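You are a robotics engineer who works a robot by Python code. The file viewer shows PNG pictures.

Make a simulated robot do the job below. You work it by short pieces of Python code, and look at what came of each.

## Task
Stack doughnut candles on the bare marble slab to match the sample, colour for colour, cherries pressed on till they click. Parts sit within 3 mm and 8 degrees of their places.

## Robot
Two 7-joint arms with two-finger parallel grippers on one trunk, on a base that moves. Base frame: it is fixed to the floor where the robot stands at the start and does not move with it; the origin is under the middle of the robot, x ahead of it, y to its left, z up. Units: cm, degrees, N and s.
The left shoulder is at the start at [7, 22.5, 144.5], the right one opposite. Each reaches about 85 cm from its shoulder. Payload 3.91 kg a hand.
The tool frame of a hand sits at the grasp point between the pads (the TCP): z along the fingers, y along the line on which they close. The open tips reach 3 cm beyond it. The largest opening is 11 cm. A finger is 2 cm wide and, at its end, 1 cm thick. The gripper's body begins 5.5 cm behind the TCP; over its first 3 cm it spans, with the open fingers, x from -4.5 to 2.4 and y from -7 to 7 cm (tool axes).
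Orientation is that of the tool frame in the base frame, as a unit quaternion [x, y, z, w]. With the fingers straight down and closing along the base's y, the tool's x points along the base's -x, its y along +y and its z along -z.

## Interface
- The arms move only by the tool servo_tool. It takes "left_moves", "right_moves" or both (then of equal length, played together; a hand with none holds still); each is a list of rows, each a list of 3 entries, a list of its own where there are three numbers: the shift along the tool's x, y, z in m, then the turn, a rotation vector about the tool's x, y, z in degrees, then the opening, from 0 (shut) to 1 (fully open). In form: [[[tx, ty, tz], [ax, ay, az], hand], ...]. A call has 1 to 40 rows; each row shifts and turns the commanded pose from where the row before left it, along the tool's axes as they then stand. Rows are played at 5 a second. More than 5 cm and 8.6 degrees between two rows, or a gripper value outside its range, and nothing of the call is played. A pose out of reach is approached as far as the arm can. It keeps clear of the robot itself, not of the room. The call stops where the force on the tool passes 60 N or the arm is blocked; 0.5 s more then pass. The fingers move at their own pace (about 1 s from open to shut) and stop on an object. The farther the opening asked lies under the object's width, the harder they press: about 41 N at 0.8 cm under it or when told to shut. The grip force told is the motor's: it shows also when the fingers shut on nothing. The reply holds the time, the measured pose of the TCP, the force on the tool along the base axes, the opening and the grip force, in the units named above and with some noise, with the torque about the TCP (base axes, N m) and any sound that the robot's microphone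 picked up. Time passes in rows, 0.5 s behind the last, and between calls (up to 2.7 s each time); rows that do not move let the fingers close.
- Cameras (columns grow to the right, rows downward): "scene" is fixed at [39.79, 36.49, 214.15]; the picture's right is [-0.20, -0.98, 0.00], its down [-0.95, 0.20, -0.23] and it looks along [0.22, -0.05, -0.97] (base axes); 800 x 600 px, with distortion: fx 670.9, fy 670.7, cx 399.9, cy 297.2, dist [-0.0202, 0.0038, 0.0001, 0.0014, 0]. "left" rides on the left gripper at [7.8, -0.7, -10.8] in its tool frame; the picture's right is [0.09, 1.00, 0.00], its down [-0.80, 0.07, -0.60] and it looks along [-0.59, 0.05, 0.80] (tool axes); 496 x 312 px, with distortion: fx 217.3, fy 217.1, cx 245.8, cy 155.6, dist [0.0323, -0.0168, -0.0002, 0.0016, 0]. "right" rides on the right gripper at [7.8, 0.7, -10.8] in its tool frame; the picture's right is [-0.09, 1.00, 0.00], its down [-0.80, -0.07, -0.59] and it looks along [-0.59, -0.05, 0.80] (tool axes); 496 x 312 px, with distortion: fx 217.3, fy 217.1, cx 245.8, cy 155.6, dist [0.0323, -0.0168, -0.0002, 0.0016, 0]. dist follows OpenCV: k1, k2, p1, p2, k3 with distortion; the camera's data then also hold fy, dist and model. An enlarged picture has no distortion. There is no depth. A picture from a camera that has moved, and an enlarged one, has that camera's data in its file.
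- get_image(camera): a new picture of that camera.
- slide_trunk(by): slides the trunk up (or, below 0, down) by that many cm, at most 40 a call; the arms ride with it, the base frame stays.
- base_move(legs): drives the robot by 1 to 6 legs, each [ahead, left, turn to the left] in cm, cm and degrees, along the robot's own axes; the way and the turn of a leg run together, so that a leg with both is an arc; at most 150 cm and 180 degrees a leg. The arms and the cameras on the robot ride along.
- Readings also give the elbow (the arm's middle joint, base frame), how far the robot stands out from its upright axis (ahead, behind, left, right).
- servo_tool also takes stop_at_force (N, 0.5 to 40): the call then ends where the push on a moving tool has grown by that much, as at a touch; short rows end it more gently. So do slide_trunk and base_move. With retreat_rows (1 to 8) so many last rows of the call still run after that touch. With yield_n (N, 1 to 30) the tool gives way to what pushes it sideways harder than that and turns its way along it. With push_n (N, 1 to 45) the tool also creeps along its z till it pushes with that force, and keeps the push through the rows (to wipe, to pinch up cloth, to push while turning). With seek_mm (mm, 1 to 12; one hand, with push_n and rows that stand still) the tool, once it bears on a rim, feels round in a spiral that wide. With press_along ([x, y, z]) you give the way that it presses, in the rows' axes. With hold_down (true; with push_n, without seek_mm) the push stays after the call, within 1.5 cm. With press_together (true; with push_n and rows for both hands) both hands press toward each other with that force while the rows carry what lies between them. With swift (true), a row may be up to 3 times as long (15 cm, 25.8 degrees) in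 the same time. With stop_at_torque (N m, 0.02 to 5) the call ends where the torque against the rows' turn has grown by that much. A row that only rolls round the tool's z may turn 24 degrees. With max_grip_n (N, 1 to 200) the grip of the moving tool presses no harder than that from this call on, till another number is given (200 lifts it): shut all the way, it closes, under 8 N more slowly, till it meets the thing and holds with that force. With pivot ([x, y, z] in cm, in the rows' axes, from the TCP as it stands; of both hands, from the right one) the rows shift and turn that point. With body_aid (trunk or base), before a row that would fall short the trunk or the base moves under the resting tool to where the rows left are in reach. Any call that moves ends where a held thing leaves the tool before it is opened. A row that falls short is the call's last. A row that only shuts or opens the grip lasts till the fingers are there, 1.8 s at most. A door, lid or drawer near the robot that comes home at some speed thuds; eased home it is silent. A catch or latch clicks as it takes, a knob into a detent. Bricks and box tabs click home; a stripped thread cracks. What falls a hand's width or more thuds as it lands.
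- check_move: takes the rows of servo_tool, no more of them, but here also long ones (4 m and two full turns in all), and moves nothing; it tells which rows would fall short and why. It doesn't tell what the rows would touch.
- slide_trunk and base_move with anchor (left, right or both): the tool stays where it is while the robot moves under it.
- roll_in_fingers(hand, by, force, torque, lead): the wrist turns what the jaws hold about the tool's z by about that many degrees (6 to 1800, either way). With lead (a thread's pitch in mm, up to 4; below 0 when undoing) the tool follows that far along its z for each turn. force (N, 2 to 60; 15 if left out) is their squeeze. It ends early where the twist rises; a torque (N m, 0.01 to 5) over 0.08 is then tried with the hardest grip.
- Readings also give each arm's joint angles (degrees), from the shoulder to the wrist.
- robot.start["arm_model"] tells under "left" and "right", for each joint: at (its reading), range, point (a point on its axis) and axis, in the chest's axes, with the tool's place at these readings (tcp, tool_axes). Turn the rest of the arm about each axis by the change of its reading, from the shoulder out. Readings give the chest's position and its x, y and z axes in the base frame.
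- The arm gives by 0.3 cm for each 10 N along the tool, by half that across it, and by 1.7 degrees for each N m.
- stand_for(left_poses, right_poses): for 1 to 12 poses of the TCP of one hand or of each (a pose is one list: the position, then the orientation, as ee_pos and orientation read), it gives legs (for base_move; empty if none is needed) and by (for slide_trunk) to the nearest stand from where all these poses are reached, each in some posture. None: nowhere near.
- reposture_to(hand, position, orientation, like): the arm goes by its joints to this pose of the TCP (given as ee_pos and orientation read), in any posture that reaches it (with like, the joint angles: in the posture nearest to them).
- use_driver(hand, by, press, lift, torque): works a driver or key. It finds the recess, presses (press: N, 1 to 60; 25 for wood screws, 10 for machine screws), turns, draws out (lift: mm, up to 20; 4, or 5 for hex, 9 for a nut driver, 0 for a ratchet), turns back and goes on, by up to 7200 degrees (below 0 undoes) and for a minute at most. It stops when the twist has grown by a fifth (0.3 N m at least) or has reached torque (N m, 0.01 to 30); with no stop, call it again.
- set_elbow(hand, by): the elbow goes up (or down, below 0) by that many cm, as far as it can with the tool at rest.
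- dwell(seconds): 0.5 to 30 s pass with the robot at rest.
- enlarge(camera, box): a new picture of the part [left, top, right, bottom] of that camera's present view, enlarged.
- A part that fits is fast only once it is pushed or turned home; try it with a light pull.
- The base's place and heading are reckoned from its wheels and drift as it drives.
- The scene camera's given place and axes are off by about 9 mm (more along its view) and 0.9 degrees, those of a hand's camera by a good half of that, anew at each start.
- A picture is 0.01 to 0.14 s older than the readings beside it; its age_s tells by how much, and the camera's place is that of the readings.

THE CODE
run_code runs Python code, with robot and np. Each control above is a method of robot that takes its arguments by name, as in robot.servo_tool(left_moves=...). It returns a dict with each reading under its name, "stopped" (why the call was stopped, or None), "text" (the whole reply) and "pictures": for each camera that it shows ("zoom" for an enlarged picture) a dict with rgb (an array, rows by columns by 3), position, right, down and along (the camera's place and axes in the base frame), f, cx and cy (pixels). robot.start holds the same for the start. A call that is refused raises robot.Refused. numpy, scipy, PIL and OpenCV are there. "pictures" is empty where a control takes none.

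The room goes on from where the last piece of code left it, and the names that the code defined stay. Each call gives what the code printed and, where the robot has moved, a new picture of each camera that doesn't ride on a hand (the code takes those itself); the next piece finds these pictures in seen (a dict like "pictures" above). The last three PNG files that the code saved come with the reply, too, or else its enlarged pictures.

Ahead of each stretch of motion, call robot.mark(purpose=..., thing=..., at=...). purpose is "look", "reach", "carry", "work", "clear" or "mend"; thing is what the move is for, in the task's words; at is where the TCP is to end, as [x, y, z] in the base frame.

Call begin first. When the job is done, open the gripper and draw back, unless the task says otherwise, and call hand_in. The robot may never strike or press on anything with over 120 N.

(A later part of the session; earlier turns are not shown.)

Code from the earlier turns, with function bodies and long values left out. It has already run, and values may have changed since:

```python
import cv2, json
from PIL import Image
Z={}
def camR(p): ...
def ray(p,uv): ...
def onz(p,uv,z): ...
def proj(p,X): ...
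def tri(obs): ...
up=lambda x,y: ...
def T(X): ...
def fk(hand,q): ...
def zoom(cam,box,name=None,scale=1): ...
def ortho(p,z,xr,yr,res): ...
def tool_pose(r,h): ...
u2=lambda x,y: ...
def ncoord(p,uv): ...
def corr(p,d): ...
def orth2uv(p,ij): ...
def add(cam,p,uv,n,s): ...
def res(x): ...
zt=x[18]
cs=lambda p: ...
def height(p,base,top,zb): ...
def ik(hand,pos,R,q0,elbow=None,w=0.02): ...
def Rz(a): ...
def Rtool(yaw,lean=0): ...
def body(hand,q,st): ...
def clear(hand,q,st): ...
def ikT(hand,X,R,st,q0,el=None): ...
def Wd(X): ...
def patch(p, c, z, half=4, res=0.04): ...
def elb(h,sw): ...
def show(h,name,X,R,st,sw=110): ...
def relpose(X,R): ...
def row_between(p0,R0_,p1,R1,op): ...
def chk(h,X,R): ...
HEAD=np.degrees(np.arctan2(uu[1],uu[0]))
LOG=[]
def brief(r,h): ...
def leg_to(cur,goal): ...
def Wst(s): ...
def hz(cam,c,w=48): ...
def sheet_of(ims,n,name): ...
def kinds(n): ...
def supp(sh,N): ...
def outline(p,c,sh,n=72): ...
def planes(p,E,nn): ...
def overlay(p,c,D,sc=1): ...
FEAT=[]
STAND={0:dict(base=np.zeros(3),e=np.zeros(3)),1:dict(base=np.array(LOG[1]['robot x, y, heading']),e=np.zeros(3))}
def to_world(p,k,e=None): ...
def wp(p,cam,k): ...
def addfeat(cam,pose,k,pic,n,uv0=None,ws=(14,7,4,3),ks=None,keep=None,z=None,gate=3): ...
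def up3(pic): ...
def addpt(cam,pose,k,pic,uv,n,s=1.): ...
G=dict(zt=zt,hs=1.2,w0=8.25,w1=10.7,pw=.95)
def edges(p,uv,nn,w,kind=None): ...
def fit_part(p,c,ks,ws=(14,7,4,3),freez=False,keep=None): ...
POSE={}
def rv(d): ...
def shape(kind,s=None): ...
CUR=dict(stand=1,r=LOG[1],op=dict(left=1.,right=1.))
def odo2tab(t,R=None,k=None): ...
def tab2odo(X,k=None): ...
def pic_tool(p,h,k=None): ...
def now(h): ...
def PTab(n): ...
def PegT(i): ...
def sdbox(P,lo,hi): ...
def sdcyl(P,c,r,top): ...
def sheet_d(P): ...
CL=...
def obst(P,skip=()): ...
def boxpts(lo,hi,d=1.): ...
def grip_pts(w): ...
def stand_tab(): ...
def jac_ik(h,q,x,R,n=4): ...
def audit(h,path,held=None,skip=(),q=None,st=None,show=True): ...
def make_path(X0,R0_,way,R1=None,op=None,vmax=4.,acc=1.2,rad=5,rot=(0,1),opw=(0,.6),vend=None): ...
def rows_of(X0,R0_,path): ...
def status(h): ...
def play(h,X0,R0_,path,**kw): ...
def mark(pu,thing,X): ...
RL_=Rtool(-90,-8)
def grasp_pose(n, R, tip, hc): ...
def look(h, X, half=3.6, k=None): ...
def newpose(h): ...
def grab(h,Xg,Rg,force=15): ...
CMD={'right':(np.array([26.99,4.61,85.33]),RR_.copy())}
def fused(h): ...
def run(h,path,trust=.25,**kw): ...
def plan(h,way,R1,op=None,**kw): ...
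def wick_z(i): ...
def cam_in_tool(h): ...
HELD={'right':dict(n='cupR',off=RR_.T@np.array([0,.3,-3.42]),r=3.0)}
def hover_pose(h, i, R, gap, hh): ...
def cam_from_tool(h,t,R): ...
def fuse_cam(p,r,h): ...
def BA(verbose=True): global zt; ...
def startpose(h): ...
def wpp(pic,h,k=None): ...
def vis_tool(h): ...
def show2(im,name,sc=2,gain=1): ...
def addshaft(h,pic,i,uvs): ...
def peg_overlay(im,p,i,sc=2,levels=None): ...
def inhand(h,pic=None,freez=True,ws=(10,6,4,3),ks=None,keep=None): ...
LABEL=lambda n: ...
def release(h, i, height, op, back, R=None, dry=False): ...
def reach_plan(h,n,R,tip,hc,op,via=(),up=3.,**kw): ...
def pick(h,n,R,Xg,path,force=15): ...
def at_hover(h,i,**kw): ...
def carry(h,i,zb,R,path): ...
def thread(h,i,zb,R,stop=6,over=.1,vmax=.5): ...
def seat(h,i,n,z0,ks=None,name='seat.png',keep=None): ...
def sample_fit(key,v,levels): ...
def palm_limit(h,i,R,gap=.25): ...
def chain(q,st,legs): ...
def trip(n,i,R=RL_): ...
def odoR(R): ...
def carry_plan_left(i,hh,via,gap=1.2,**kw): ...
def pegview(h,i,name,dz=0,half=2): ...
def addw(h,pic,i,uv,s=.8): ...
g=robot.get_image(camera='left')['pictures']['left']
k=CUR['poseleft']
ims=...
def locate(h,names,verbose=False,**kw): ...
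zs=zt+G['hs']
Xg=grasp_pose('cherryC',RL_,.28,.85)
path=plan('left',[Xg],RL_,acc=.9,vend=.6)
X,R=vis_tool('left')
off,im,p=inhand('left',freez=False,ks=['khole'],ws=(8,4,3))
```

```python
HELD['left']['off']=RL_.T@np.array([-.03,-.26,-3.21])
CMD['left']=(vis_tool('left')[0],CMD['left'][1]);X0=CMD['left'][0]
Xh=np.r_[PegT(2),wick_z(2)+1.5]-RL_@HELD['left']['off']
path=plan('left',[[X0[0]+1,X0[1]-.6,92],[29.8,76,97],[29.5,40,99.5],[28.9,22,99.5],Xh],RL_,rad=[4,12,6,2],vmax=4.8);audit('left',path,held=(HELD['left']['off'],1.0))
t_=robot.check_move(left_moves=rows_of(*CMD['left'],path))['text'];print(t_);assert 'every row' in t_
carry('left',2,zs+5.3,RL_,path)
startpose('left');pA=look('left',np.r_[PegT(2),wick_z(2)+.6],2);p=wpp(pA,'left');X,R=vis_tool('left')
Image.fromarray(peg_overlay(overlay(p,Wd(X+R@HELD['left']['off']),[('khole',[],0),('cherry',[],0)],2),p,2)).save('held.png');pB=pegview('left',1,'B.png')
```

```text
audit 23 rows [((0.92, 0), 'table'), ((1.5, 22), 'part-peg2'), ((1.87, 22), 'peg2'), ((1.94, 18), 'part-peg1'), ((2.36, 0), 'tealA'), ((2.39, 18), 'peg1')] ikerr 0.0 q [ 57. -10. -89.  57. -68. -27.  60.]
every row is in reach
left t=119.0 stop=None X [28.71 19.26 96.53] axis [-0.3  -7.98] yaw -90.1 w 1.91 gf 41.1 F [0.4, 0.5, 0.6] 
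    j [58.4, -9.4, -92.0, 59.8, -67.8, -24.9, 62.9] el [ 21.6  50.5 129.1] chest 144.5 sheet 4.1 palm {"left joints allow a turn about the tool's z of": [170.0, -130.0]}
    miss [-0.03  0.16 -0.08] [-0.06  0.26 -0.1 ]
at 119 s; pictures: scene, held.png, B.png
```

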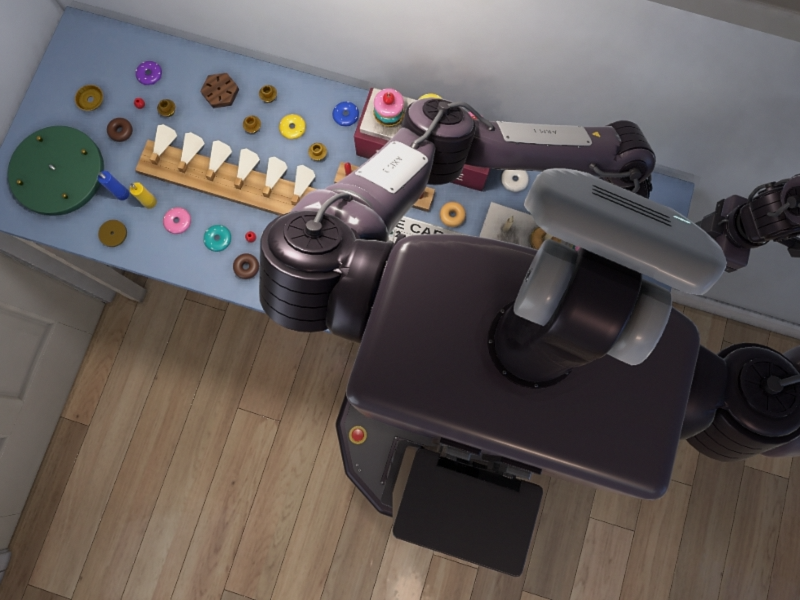

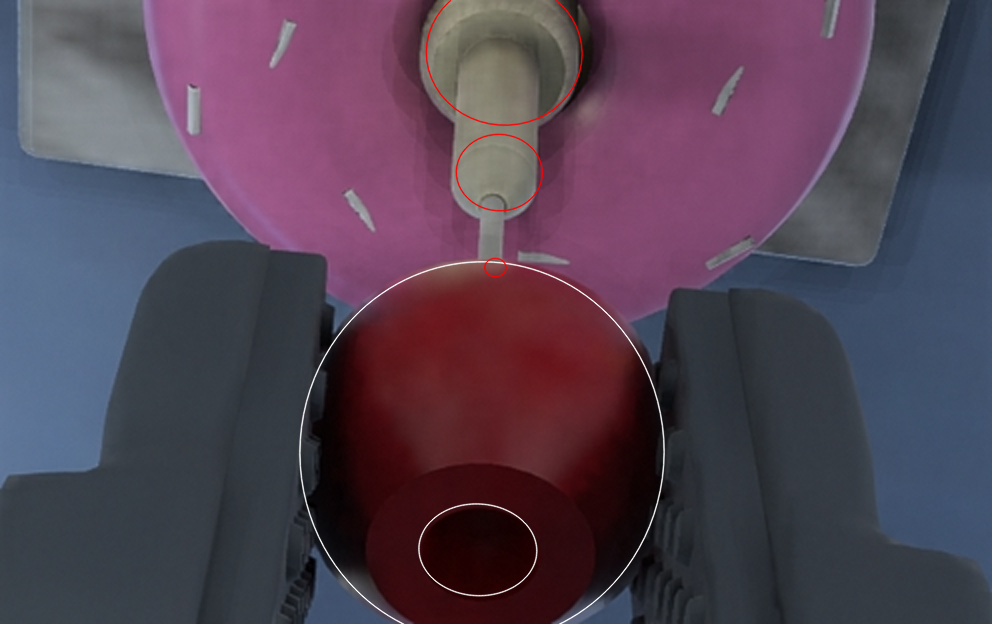

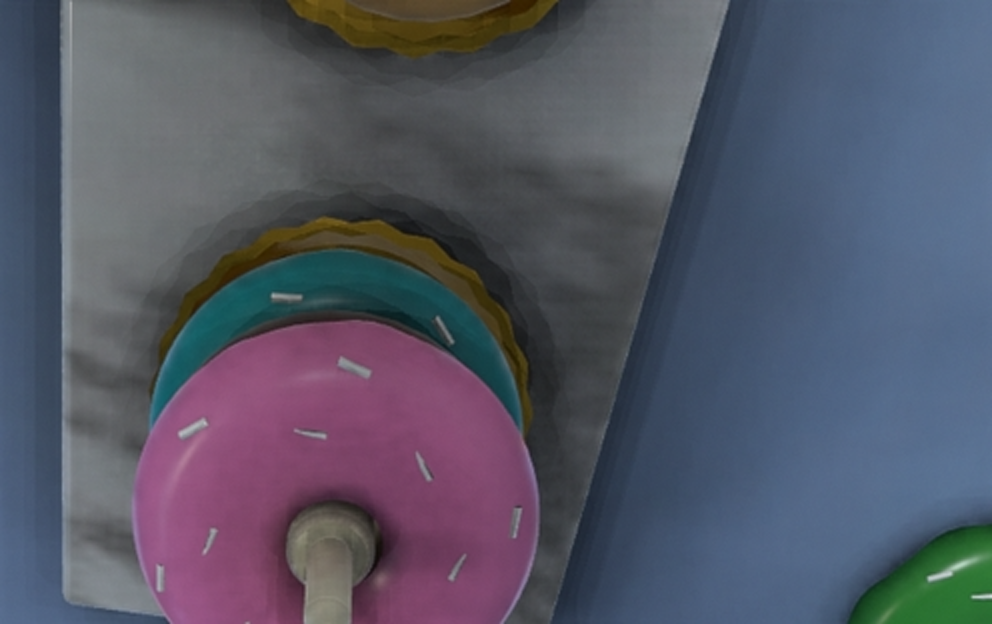

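```python
def adddome(h,pic,i,uv,s=1.):
    p=wpp(pic,h);X=onz(p,u2(*uv),wick_z(i)-.93);print('   dome dev',T(X)[:2]-PegT(i));addpt(h,CUR['pose'+h],CUR['stand'],pic,proj(p,X+[0,0,.93]),f'wick{i}',s)
k=CUR['poseleft']
im,c=addfeat('left',k,1,look('left',np.r_[PTab('green'),zt+.8],3.3),'green',None,ws=(10,6,4,3))
adddome('left',pA,2,(492.5,204));addpt('left',k,1,pA,u2(19,155),'slabNR',3);addpt('left',k,1,pA,u2(869,265),'slabFR',3)
BA(False);print(vis_tool('left')[0],CMD['left'][0],POSE[k])
pH=look('left',vis_tool('left')[0]+[0,0,-2],1.5)
off,im,p=inhand('left',pic=pH,freez=False,ks=['khole'],ws=(8,4,3))
p=wpp(pA,'left');X,R=vis_tool('left')
Image.fromarray(peg_overlay(overlay(p,Wd(X+R@off),[('khole',[],0),('cherry',[],0)],2),p,2)).save('held.png');Image.fromarray(im).save('B.png')
```

```text
dome dev [-0.03 -0.09]
BA pegs [array([29.39, 34.85]), array([29.06, 26.89]), array([28.73, 18.92])] zt 81.99 bad ['l30_ cherryC cherry:2.0']
[28.76 19.4  96.51] [28.75 19.22 96.59] [ 0.06  0.04 -0.04  0.02 -0.04 -0.02]
  in hand cherryC off [-0.03 -0.29 -3.21] was [-0.04 -0.26 -3.21] res 0.32
at 119 s; pictures: held.png, B.png
```

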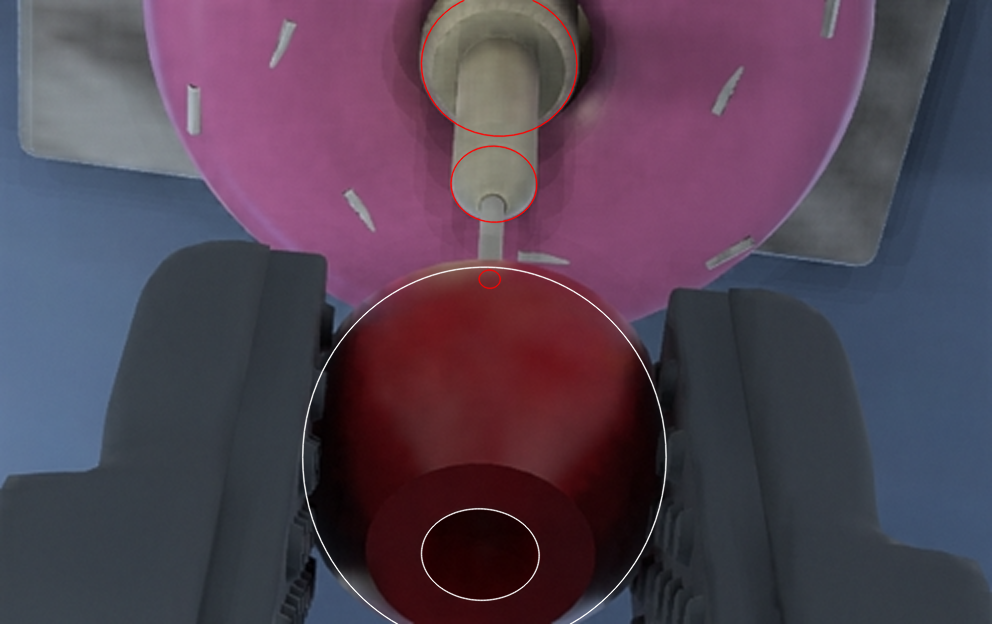

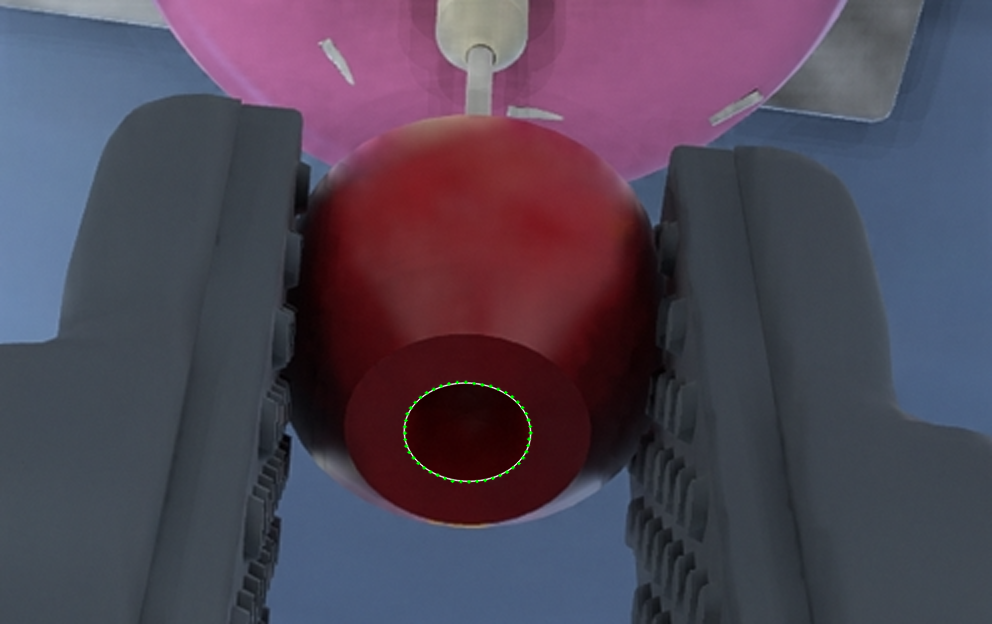

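```python
HELD['left']['off']=RL_.T@np.array([-.03,-.275,-3.21]);zs=zt+G['hs']
r=thread('left',2,zs+5.25,RL_,stop=5,over=0.05,vmax=.4)
print([l for l in r['text'].split('\n') if 'left_moment' in l or 'sound' in l or 'click' in l or 'hear' in l])
pic=look('left',CMD['left'][0]+[0,0,-2.2],2);show2(pic['rgb'],'seat.png',2,1.3)
```

```text
audit 12 rows [((0.01, 11), 'stack2'), ((0.48, 11), 'peg2')] ikerr 0.0 q [ 55. -12. -96.  51. -61. -23.  57.]
left t=122.2 stop=stopped in row 12 (left hand): the force on the tool changed by as much as was asked; the commanded pose now lies on the row's line, as far along as the tool got X [28.79 19.   92.32] axis [ 0.21 -7.88] yaw -90.1 w 1.91 gf 40.6 F [1.0, 1.8, -0.3] 
    j [55.1, -12.2, -95.2, 51.7, -61.6, -24.1, 57.3] el [ 20.1  49.  127.6] chest 144.5 sheet 4.9 j6 {"left joints allow a turn about the tool's z of": [120.0, -120.0], 'heard': 'snap', 'stopped in row 12 (left hand)': "the force on the tool changed by as much as was asked; the commanded pose now lies on the row's line, as far along as the tool got"}
    miss [-0.04 -0.17  0.04] [ 0.08 -0.18 -0.06]
  bottom at [28.68 18.75  5.24] wanted 5.25
['left_moment: [-0.04, 0.01, 0.03]', 'heard: snap']
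at 122 s; pictures: scene, seat.png
```

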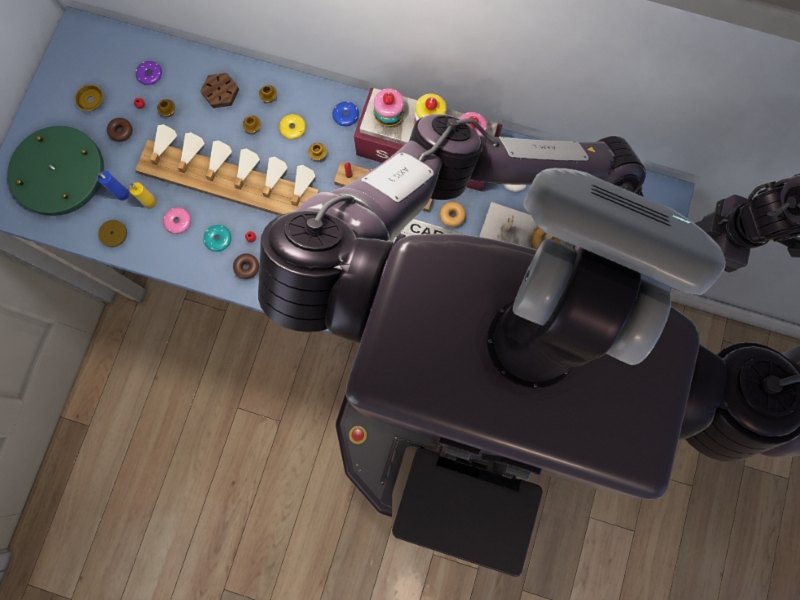

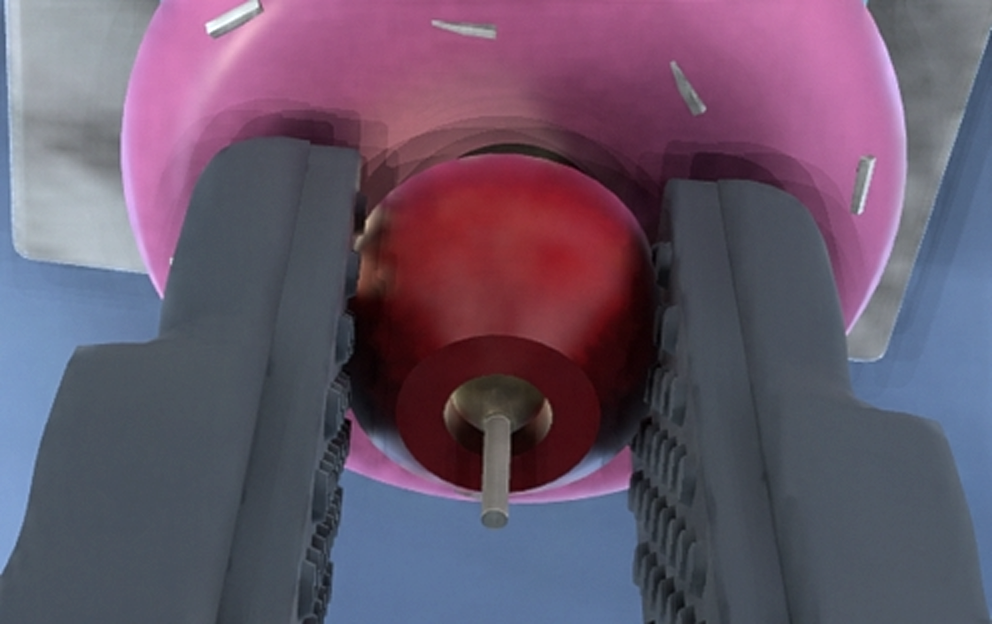

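```python
def pull(h,d=.13):
    X,R=CMD[h];mark('work','cherry: light pull to check the click',X+[0,0,d]);X1=X+[0,0,d]
    r=run(h,[(X1,R,0.),(X1,R,0.),(X1,R,0.)],trust=0)
    pic=look(h,X+[0,0,-2.2],2);show2(pic['rgb'],'seat.png',2,1.3);return r
CMD['left']=(np.r_[PegT(2),zs+5.24]-RL_@HELD['left']['off'],RL_.copy())
r=pull('left')
```

```text
left t=122.9 stop=None X [28.61 18.96 92.65] axis [ 0.26 -7.83] yaw -90.2 w 1.94 gf 41.4 F [1.2, 0.3, 0.2] 
    j [55.2, -11.9, -95.1, 52.5, -61.9, -24.3, 57.7] el [ 20.3  49.5 127.8] chest 144.5 sheet 4.8 j6 {'left_mean force': [0.65, 0.01, -2.15], 'right_mean force': [0.16, -0.34, 0.01], "left joints allow a turn about the tool's z of": [120.0, -120.0], 'heard': 'pop'}
    miss [-0.1  -0.17  0.2 ] [ 0.08 -0.26 -0.1 ]
at 123 s; pictures: scene, seat.png
```

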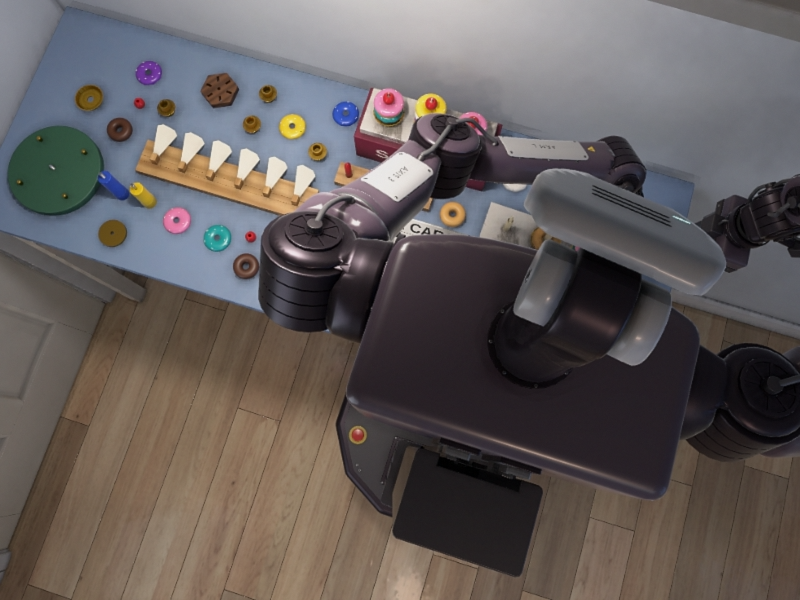

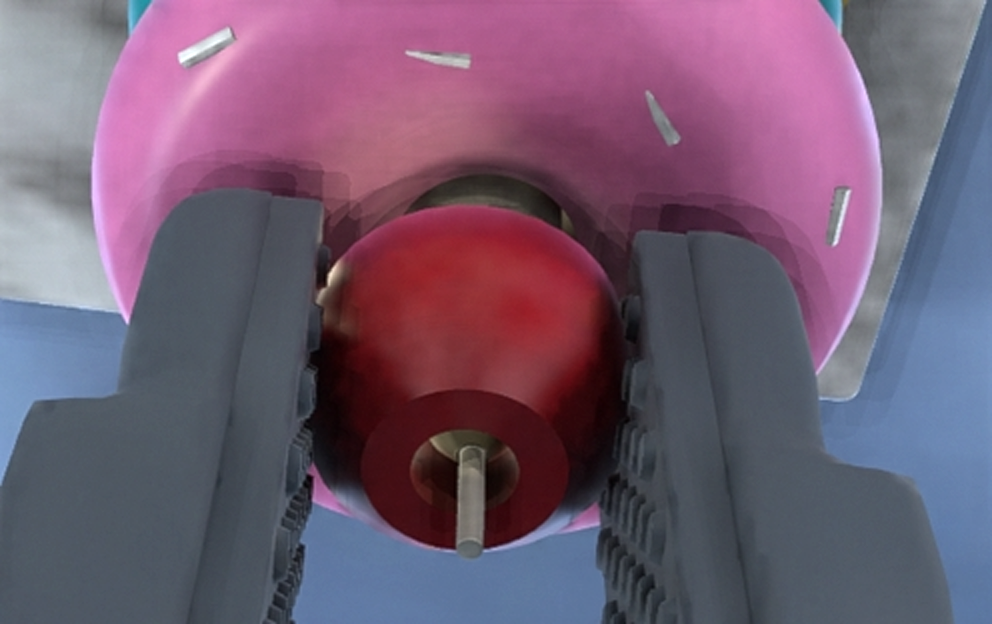

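```python
X,R=CMD['left'];Xseat=X-[0,0,.22]
mark('mend','cherry: lift clear and press home again',Xseat)
P_=[(X+[0,0,d],R,0.) for d in (.4,.9,1.1,.8,.4,.1,-.1,-.25,-.4,-.52,-.52,-.52,-.52)]
r=run('left',P_,trust=0,stop_at_force=20)
pic=look('left',Xseat+[0,0,-2.2],2);show2(pic['rgb'],'seat.png',2,1.3)
```

```text
left t=125.7 stop=None X [28.67 18.99 92.39] axis [ 0.45 -7.87] yaw -90.1 w 1.94 gf 40.9 F [2.8, 1.1, 4.4] 
    j [54.9, -12.2, -95.1, 51.8, -61.4, -24.5, 57.1] el [ 20.4  49.1 127.7] chest 144.4 sheet 4.5 j6 {'left_mean force': [1.99, 1.51, 5.29], 'right_mean force': [-0.13, 0.34, -0.29], "left joints allow a turn about the tool's z of": [110.0, -110.0], 'heard': 'snap'}
    miss [-0.06 -0.18  0.43] [ 0.08 -0.43 -0.13]
at 126 s; pictures: scene, seat.png
```

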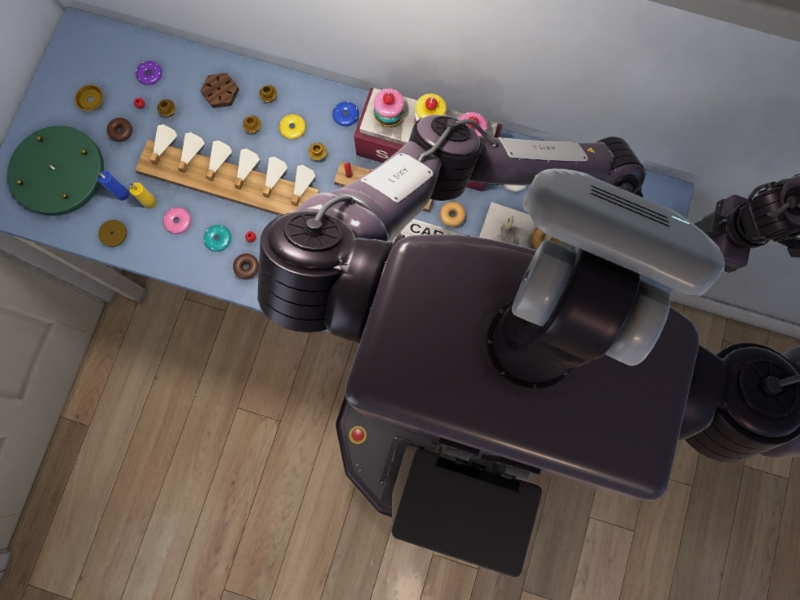

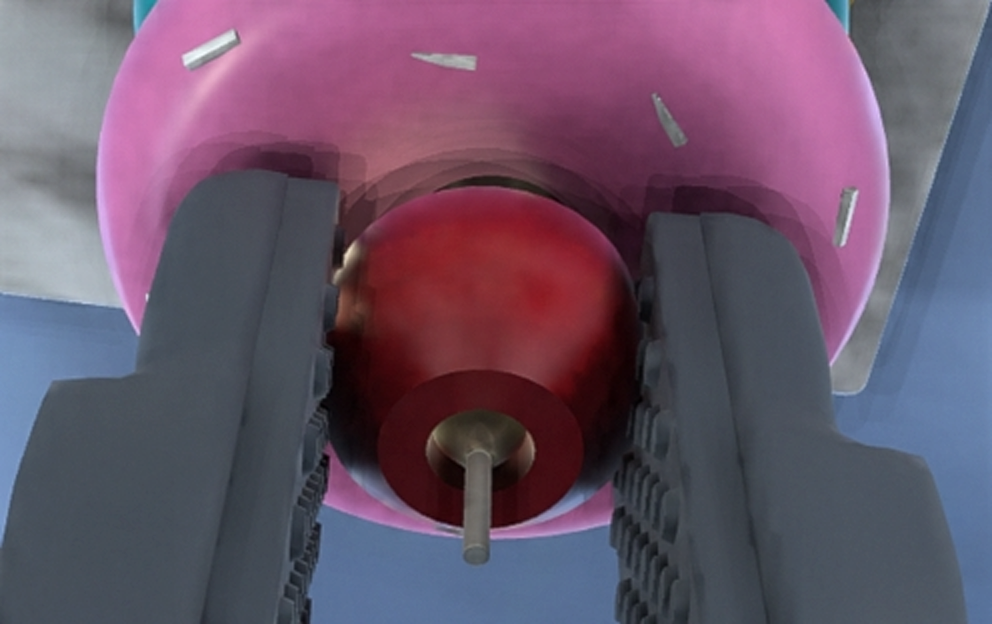

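```python
r=pull('left',.33)
```

```text
left t=126.4 stop=None X [28.67 18.99 92.39] axis [ 0.58 -7.93] yaw -90.1 w 1.94 gf 41.1 F [2.9, -1.8, -0.7] 
    j [54.9, -11.8, -95.1, 52.5, -61.4, -24.8, 57.4] el [ 20.2  49.6 127.9] chest 144.4 sheet 4.8 j6 {'left_mean force': [2.26, -0.17, 0.11], 'right_mean force': [0.11, 0.16, 0.31], "left joints allow a turn about the tool's z of": [120.0, -120.0]}
    miss [-0.07 -0.18  0.1 ] [ 0.1  -0.53 -0.12]
at 126 s; pictures: scene, seat.png
```

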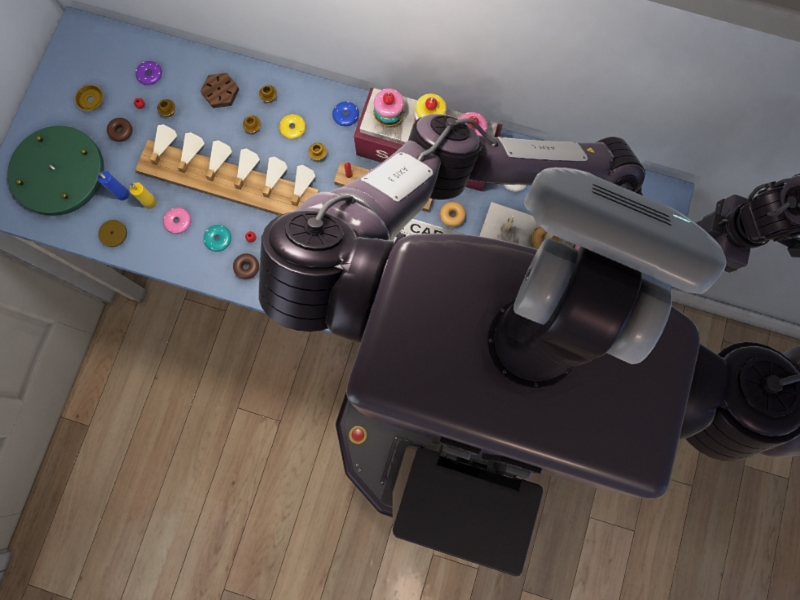

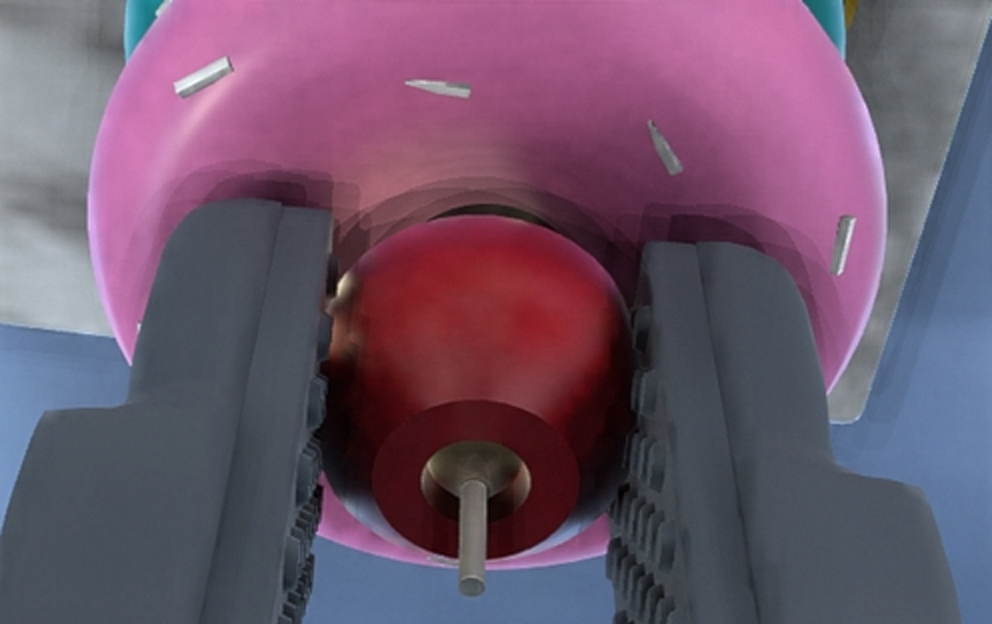

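```python
r=pull('left',.07)
```

```text
left t=127.1 stop=None X [28.66 18.98 92.39] axis [ 0.55 -7.94] yaw -90.1 w 1.94 gf 41.1 F [2.9, -1.8, -2.8] 
    j [54.9, -11.7, -95.1, 52.6, -61.4, -24.9, 57.4] el [ 20.4  49.5 127.7] chest 144.4 sheet 4.8 j6 {'left_mean force': [2.51, -1.42, -2.56], 'right_mean force': [0.11, 0.03, 0.1], "left joints allow a turn about the tool's z of": [120.0, -120.0]}
    miss [-0.07 -0.18  0.04] [ 0.1  -0.51 -0.11]
at 127 s; pictures: scene, seat.png
```

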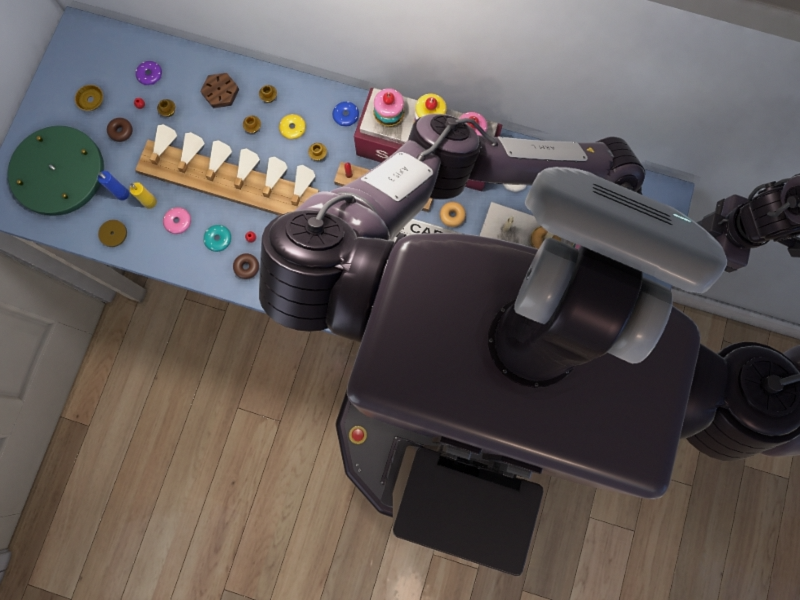

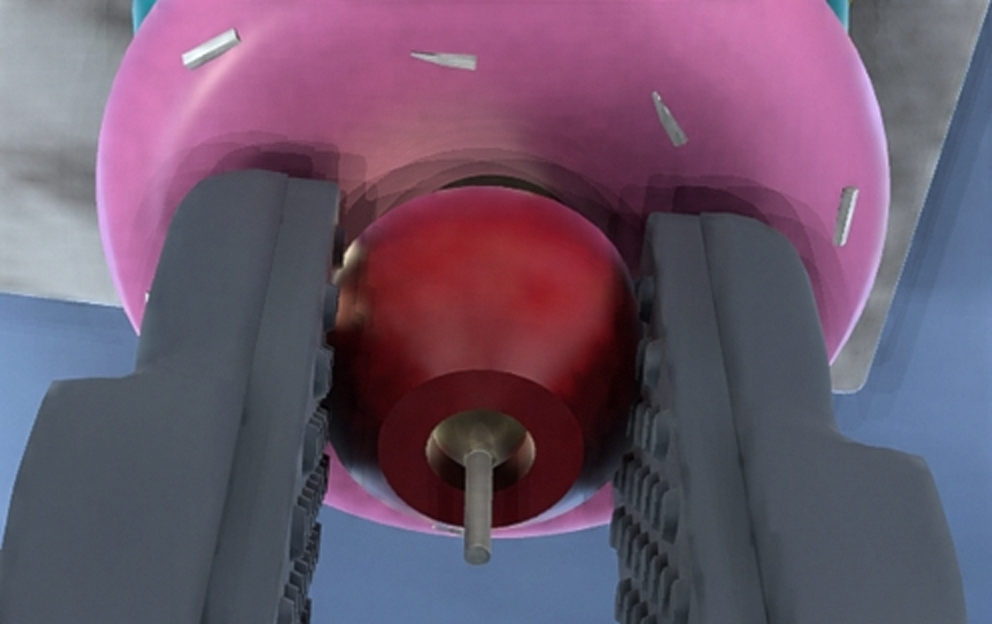

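```python
release('left',2,5.3,5.0,[[0,0,2.5],[0,2.5,5.2]])
def base_tab():
    b=np.array(CUR['r']['robot x, y, heading']);return np.r_[odo2tab([b[0],b[1],0])[:2],b[2]+STAND[CUR['stand']]['e'][2]-HEAD]
print(base_tab(),stand_tab())
startpose('left');pic=look('left',np.r_[PegT(2),zs+6],3);show2(pic['rgb'],'seat.png',2,1.2)
CL.append(('cherry_r',PegT(2),1.1,zs+7.1))
DV=38;RC_=Rtool(-35,-8)
Xg=grasp_pose('cupL',RC_,.35,.8);Xh=Xg+[0,0,7]
path=plan('left',[[29.2,30,98.5],[29.5,74,97],Xh-[0,DV,0]],RC_,7.6/11,rad=[4,8],vmax=4.8,rot=(.72,1),opw=(.5,.9));q=audit('left',path)
st=stand_tab();stF=(st[0],st[1]+DV,st[2],st[3])
for dv in (10,20,30,38): audit('left',[(path[-1][0]+[0,dv,0],RC_,.7)],q=q,st=(st[0],st[1]+dv,st[2],st[3]))
audit('left',make_path(Xh,RC_,[Xg],RC_,(.7,.7)),q=q,st=stF)
print(robot.check_move(left_moves=rows_of(*CMD['left'],path+make_path(Xh-[0,DV,0],RC_,[Xg-[0,DV,0]],RC_,(.7,.7))))['text'])
```

```text
audit 6 rows [((0.06, 0), 'stack2'), ((1.87, 0), 'peg2')] ikerr 0.0 q [ 58.  -4. -90.  67. -70. -26.  64.]
left t=129.9 stop=None X [28.58 21.67 97.74] axis [ 0.3 -8.1] yaw -90.2 w 5.0 gf 0.1 F [0.9, -0.8, -0.2] 
    j [58.3, -3.8, -90.0, 67.8, -70.1, -27.1, 64.8] el [ 22.4  53.5 128.6] chest 144.4 sheet 3.1 palm {"left joints allow a turn about the tool's z of": [220.0, -130.0]}
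    miss [-0.14 -0.05  0.13] [-0.06 -0.28 -0.12]
[-10.74  35.53  -0.41] (np.float64(-9.807249438026764), np.float64(34.93599832379883), np.float64(-0.4607037877203985), np.float64(144.44))
  audit 26 rows [((2.35, 2), 'peg1'), ((3.02, 17), 'box')] ikerr 0.0 q [ 47.  69. -85.  63. -46.   8.  50.]
  audit 1 rows [] ikerr 0.0 q [ 47.  69. -85.  63. -46.   8.  50.]
  audit 1 rows [] ikerr 0.0 q [ 47.  69. -85.  63. -46.   8.  50.]
  audit 1 rows [] ikerr 0.0 q [ 47.  69. -85.  63. -46.   8.  50.]
  audit 1 rows [] ikerr 0.0 q [ 47.  69. -85.  63. -46.   8.  50.]
  audit 5 rows [((0.22, 4), 'table'), ((0.85, 3), 'cupL'), ((2.02, 4), 'chocA'), ((3.45, 4), 'disc')] ikerr 0.0 q [ 43.  57. -88.  45. -39.  13.  48.]
every row is in reach
at 130 s; pictures: scene, seat.png
```

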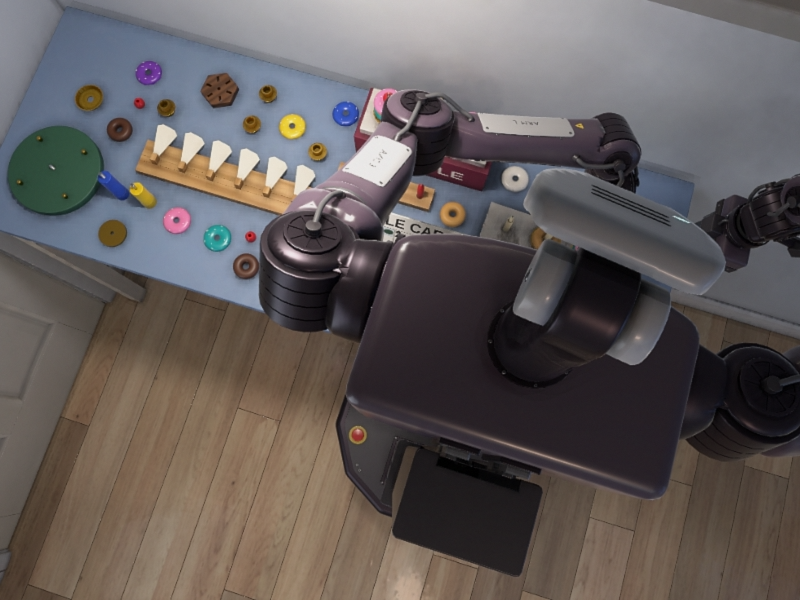

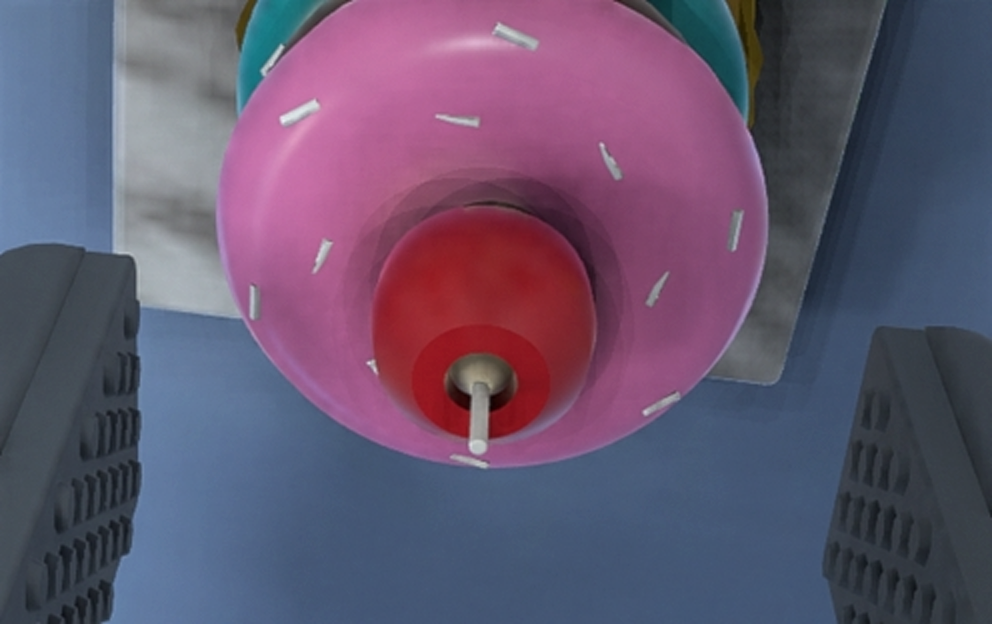

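```python
def drive(goal):
    cur=base_tab();r=robot.base_move(legs=[leg_to(cur,np.array([goal[0],goal[1],cur[2]]))]);LOG.append(r);CUR['r']=r
    k0=CUR['stand'];k=max(STAND)+1;b=np.array(r['robot x, y, heading']);e=STAND[k0]['e'];b0=STAND[k0]['base']
    d=Rz(e[2])[:2,:2]@(b[:2]-b0[:2])+b0[:2]+e[:2]-b[:2];e0=np.r_[d,e[2]]
    STAND[k]=dict(base=b,e=e0.copy(),e0=e0.copy());CUR['stand']=k
    print('drive',r['stopped'],r['clock'],base_tab(),{a:v for a,v in r.items() if a not in robot.start})
    for h in ('left','right'): CMD[h]=fused(h)
    return r
mark('reach','paper cup for the left peg',Xg);run('left',path)
drive((-10.74,35.53+DV))
locate('left',['cupL','chocA','purple','cherryA']);print(base_tab(),STAND[2])
g=robot.get_image(camera='left')['pictures']['left'];Image.fromarray(up3(g)['rgb']).save('left.png')
g=robot.get_image(camera='right')['pictures']['right'];Image.fromarray(up3(g)['rgb']).save('right.png')
```

```text
left t=136.1 stop=None X [31.55 87.79 92.53] axis [ 6.34 -4.59] yaw -35.2 w 7.6 gf 0.1 F [-0.1, -1.0, 0.0] 
    j [48.6, 70.6, -86.7, 66.7, -45.5, 6.5, 52.0] el [  6.1  85.2 136.6] chest 144.4 sheet 20.1 palm {"left joints allow a turn about the tool's z of": [240.0, -130.0]}
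    miss [-0.04 -0.08  0.17] [ 0.02  0.21 -0.18]
drive None 138.9 [-10.46  72.72  -0.11] {}
   cupL [-0.    0.19 -0.07]
   chocA [ 0.02  0.19 -0.1 ]
   purple [-0.02  0.26 -0.04]
   cherryA [-1.37  1.96  2.32]
   dropped cherryA
BA pegs [array([29.4 , 34.86]), array([29.06, 26.89]), array([28.73, 18.92])] zt 82.00 bad ['l30_ cherryC cherry:2.0']
  vis [ 30.8 125.2  92.6] cmd [ 30.82 125.44  92.57]
[-10.63  72.6   -0.27] {'base': array([ 57.76,  59.23, -29.2 ]), 'e': array([-0.31,  0.01, -0.24]), 'e0': array([-0.1 ,  0.04, -0.08])}
at 139 s; pictures: scene, marks.png, left.png, right.png
```

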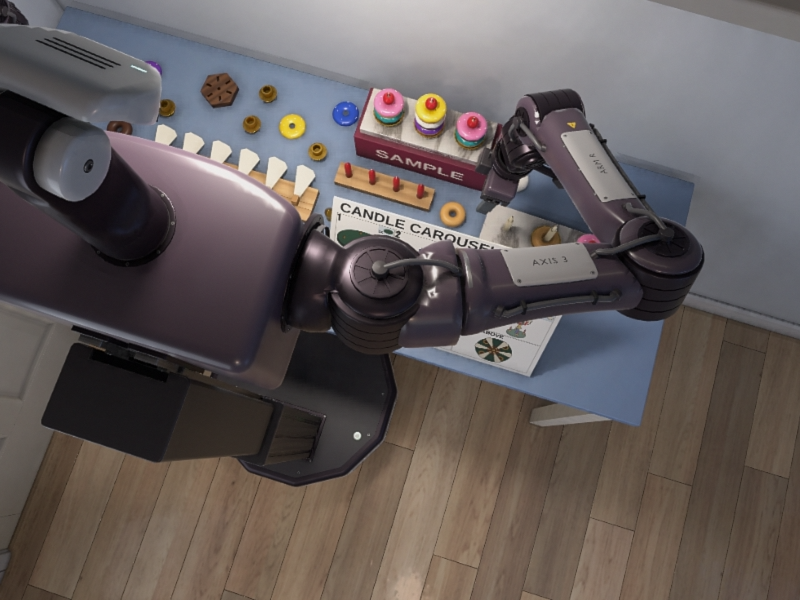

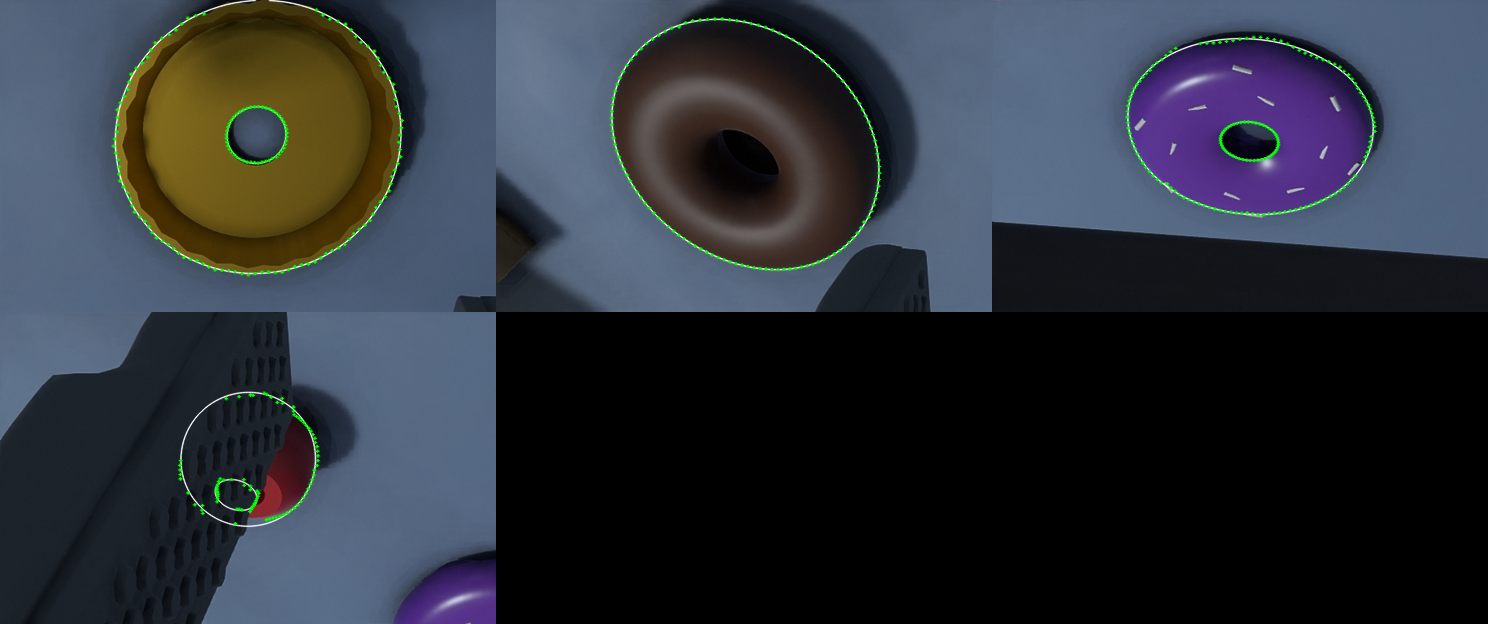

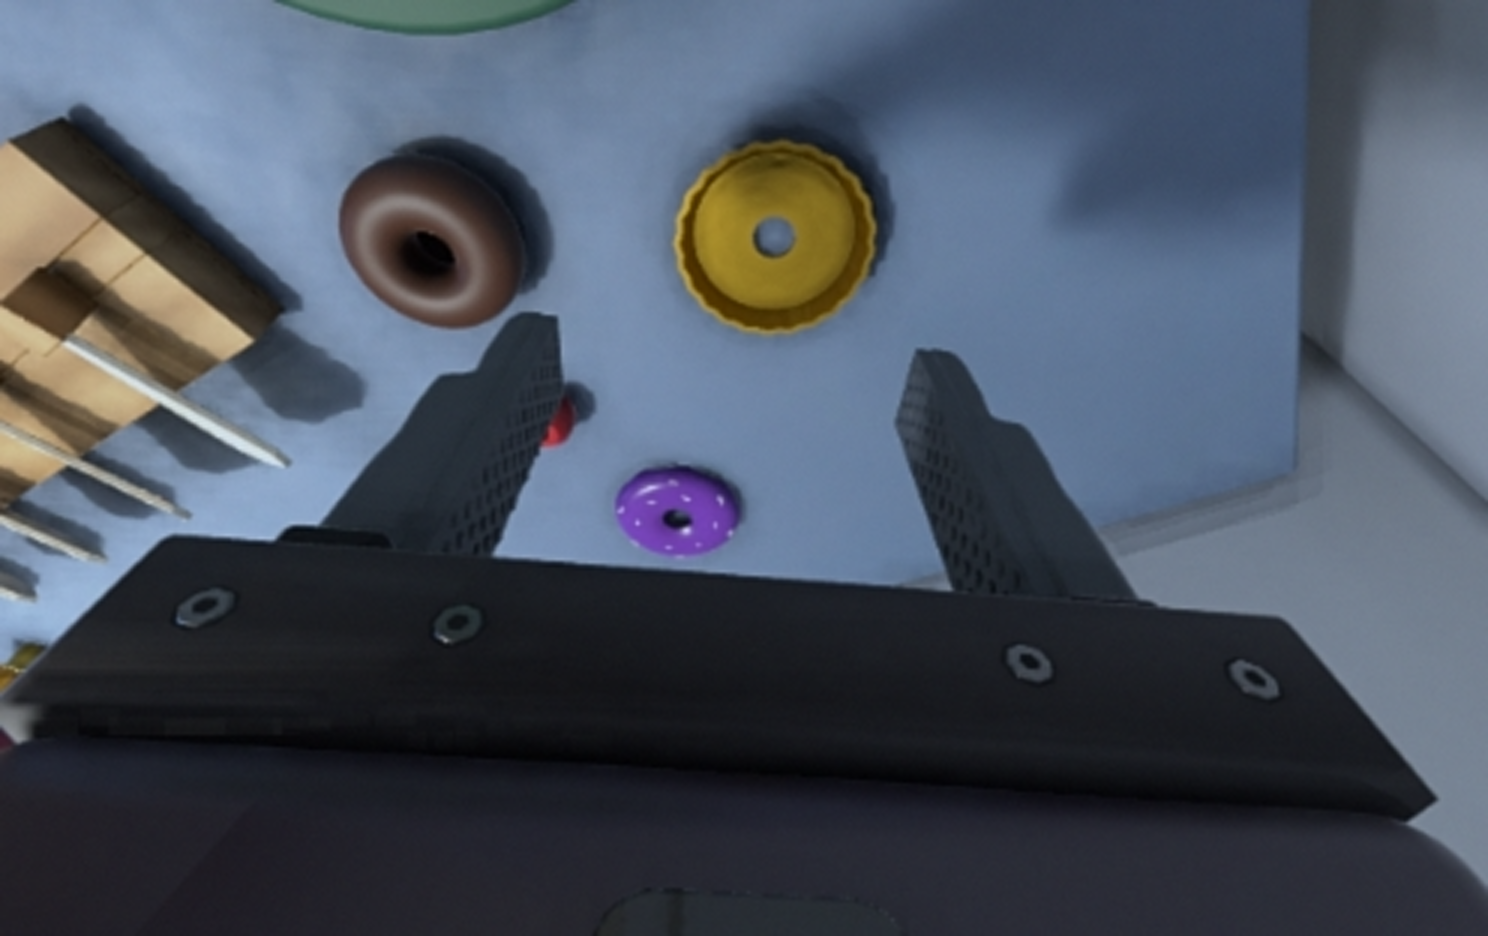

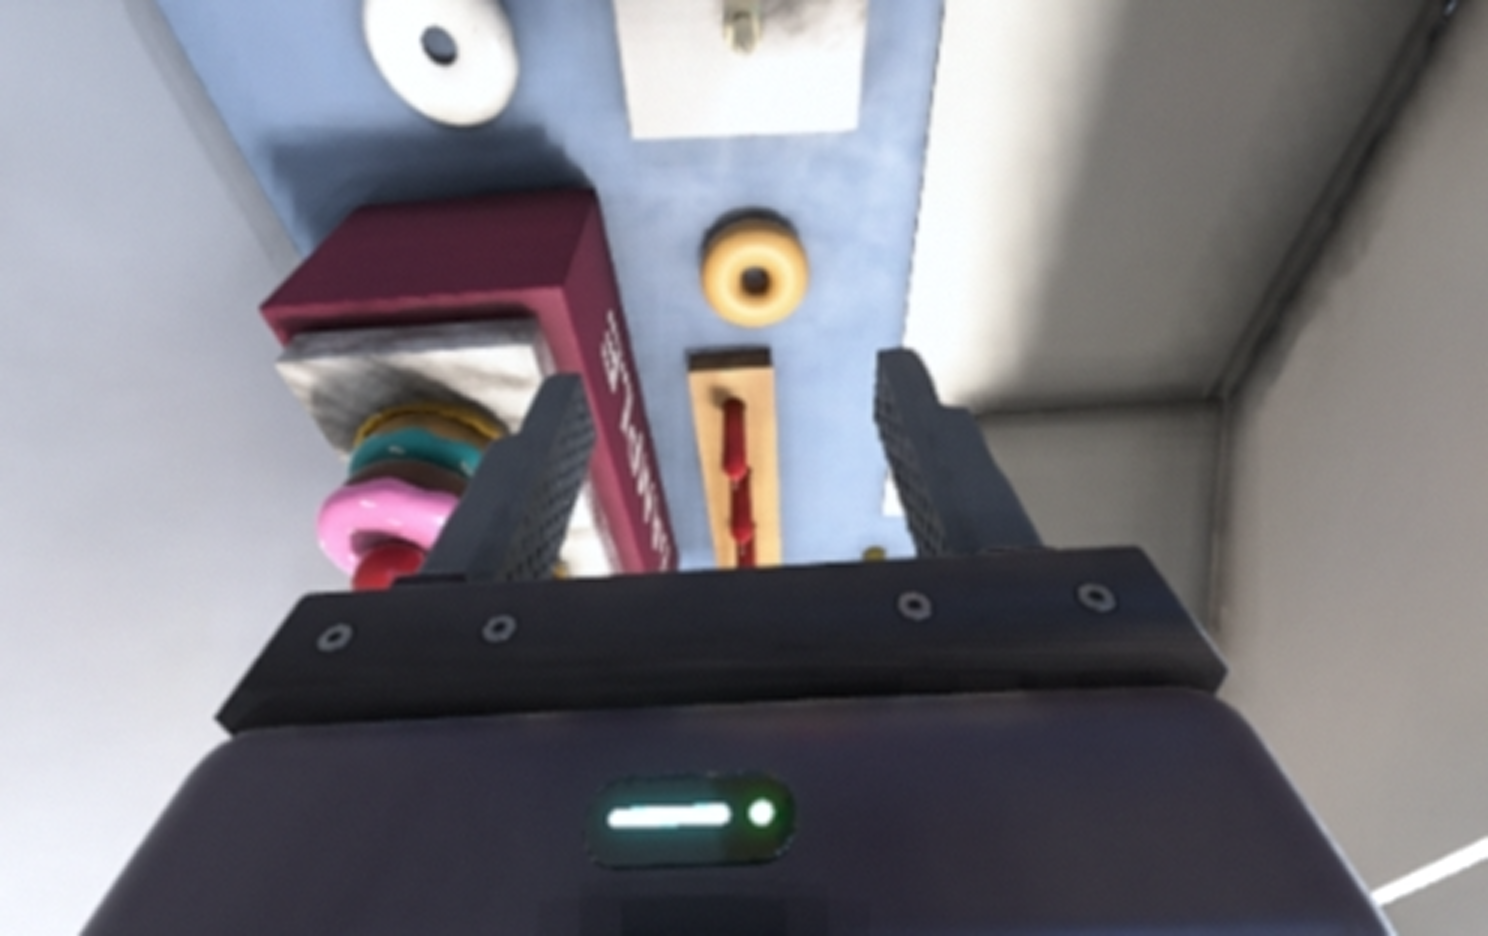

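```python
for r in LOG[-2:]: print(r['left_joint angles'],r['right_joint angles'],r['chest position'],r['robot x, y, heading'],r['chest axes'][0],r['left_ee_pos'])
print(CMD['right'][0],stand_tab(),CMD['left'])
pl=wpp(robot.get_image(camera='left')['pictures']['left'],'left')
for a in ((416,320),(470,365),(462,344),(393,323)):
    X,e=tri([(pl,up(290,462)),(cs(Z['a']),a)]);print(T(X),e)
CL.append(('bladetop',np.array([27,107.]),3,87.5));CL.extend([(f'bl{v}',np.array([27,v]),3,87.5) for v in (76.5,82.6,88.7,94.8,101)])
```

```text
[48.6, 70.6, -86.7, 66.7, -45.5, 6.5, 52.0] [76.4, 68.3, -105.4, 101.9, -59.3, -3.6, 30.8] [40.13, 26.27, 144.36] [39.42, 26.86, -29.5] [0.87, -0.4931, -0.0034] [101.83, 52.11, 92.45]
[48.6, 70.6, -86.7, 66.8, -45.5, 6.4, 52.0] [76.4, 68.4, -105.4, 101.9, -59.3, -3.6, 30.8] [57.92, 58.75, 144.2] [57.76, 59.23, -29.2] [0.8755, -0.4832, -0.0032] [119.5, 85.25, 92.6]
[ 30.45  40.8  101.41] (np.float64(-10.255566198200532), np.float64(72.25726301221184), np.float64(0.03269045962309312), np.float64(144.20000000000002)) (array([ 30.82, 125.44,  92.57]), array([[-0.82,  0.57,  0.11],
       [ 0.56,  0.82, -0.08],
       [-0.14, -0.  , -0.99]]))
[ 29.89 107.38  84.97] [0.06, 0.06]
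[ 29.88 104.95  82.9 ] [0.67, 0.67]
[ 30.18 105.44  83.42] [0.2, 0.2]
[ 29.44 108.21  85.52] [0.18, 0.18]
at 139 s; pictures: none, as the robot has not moved
```

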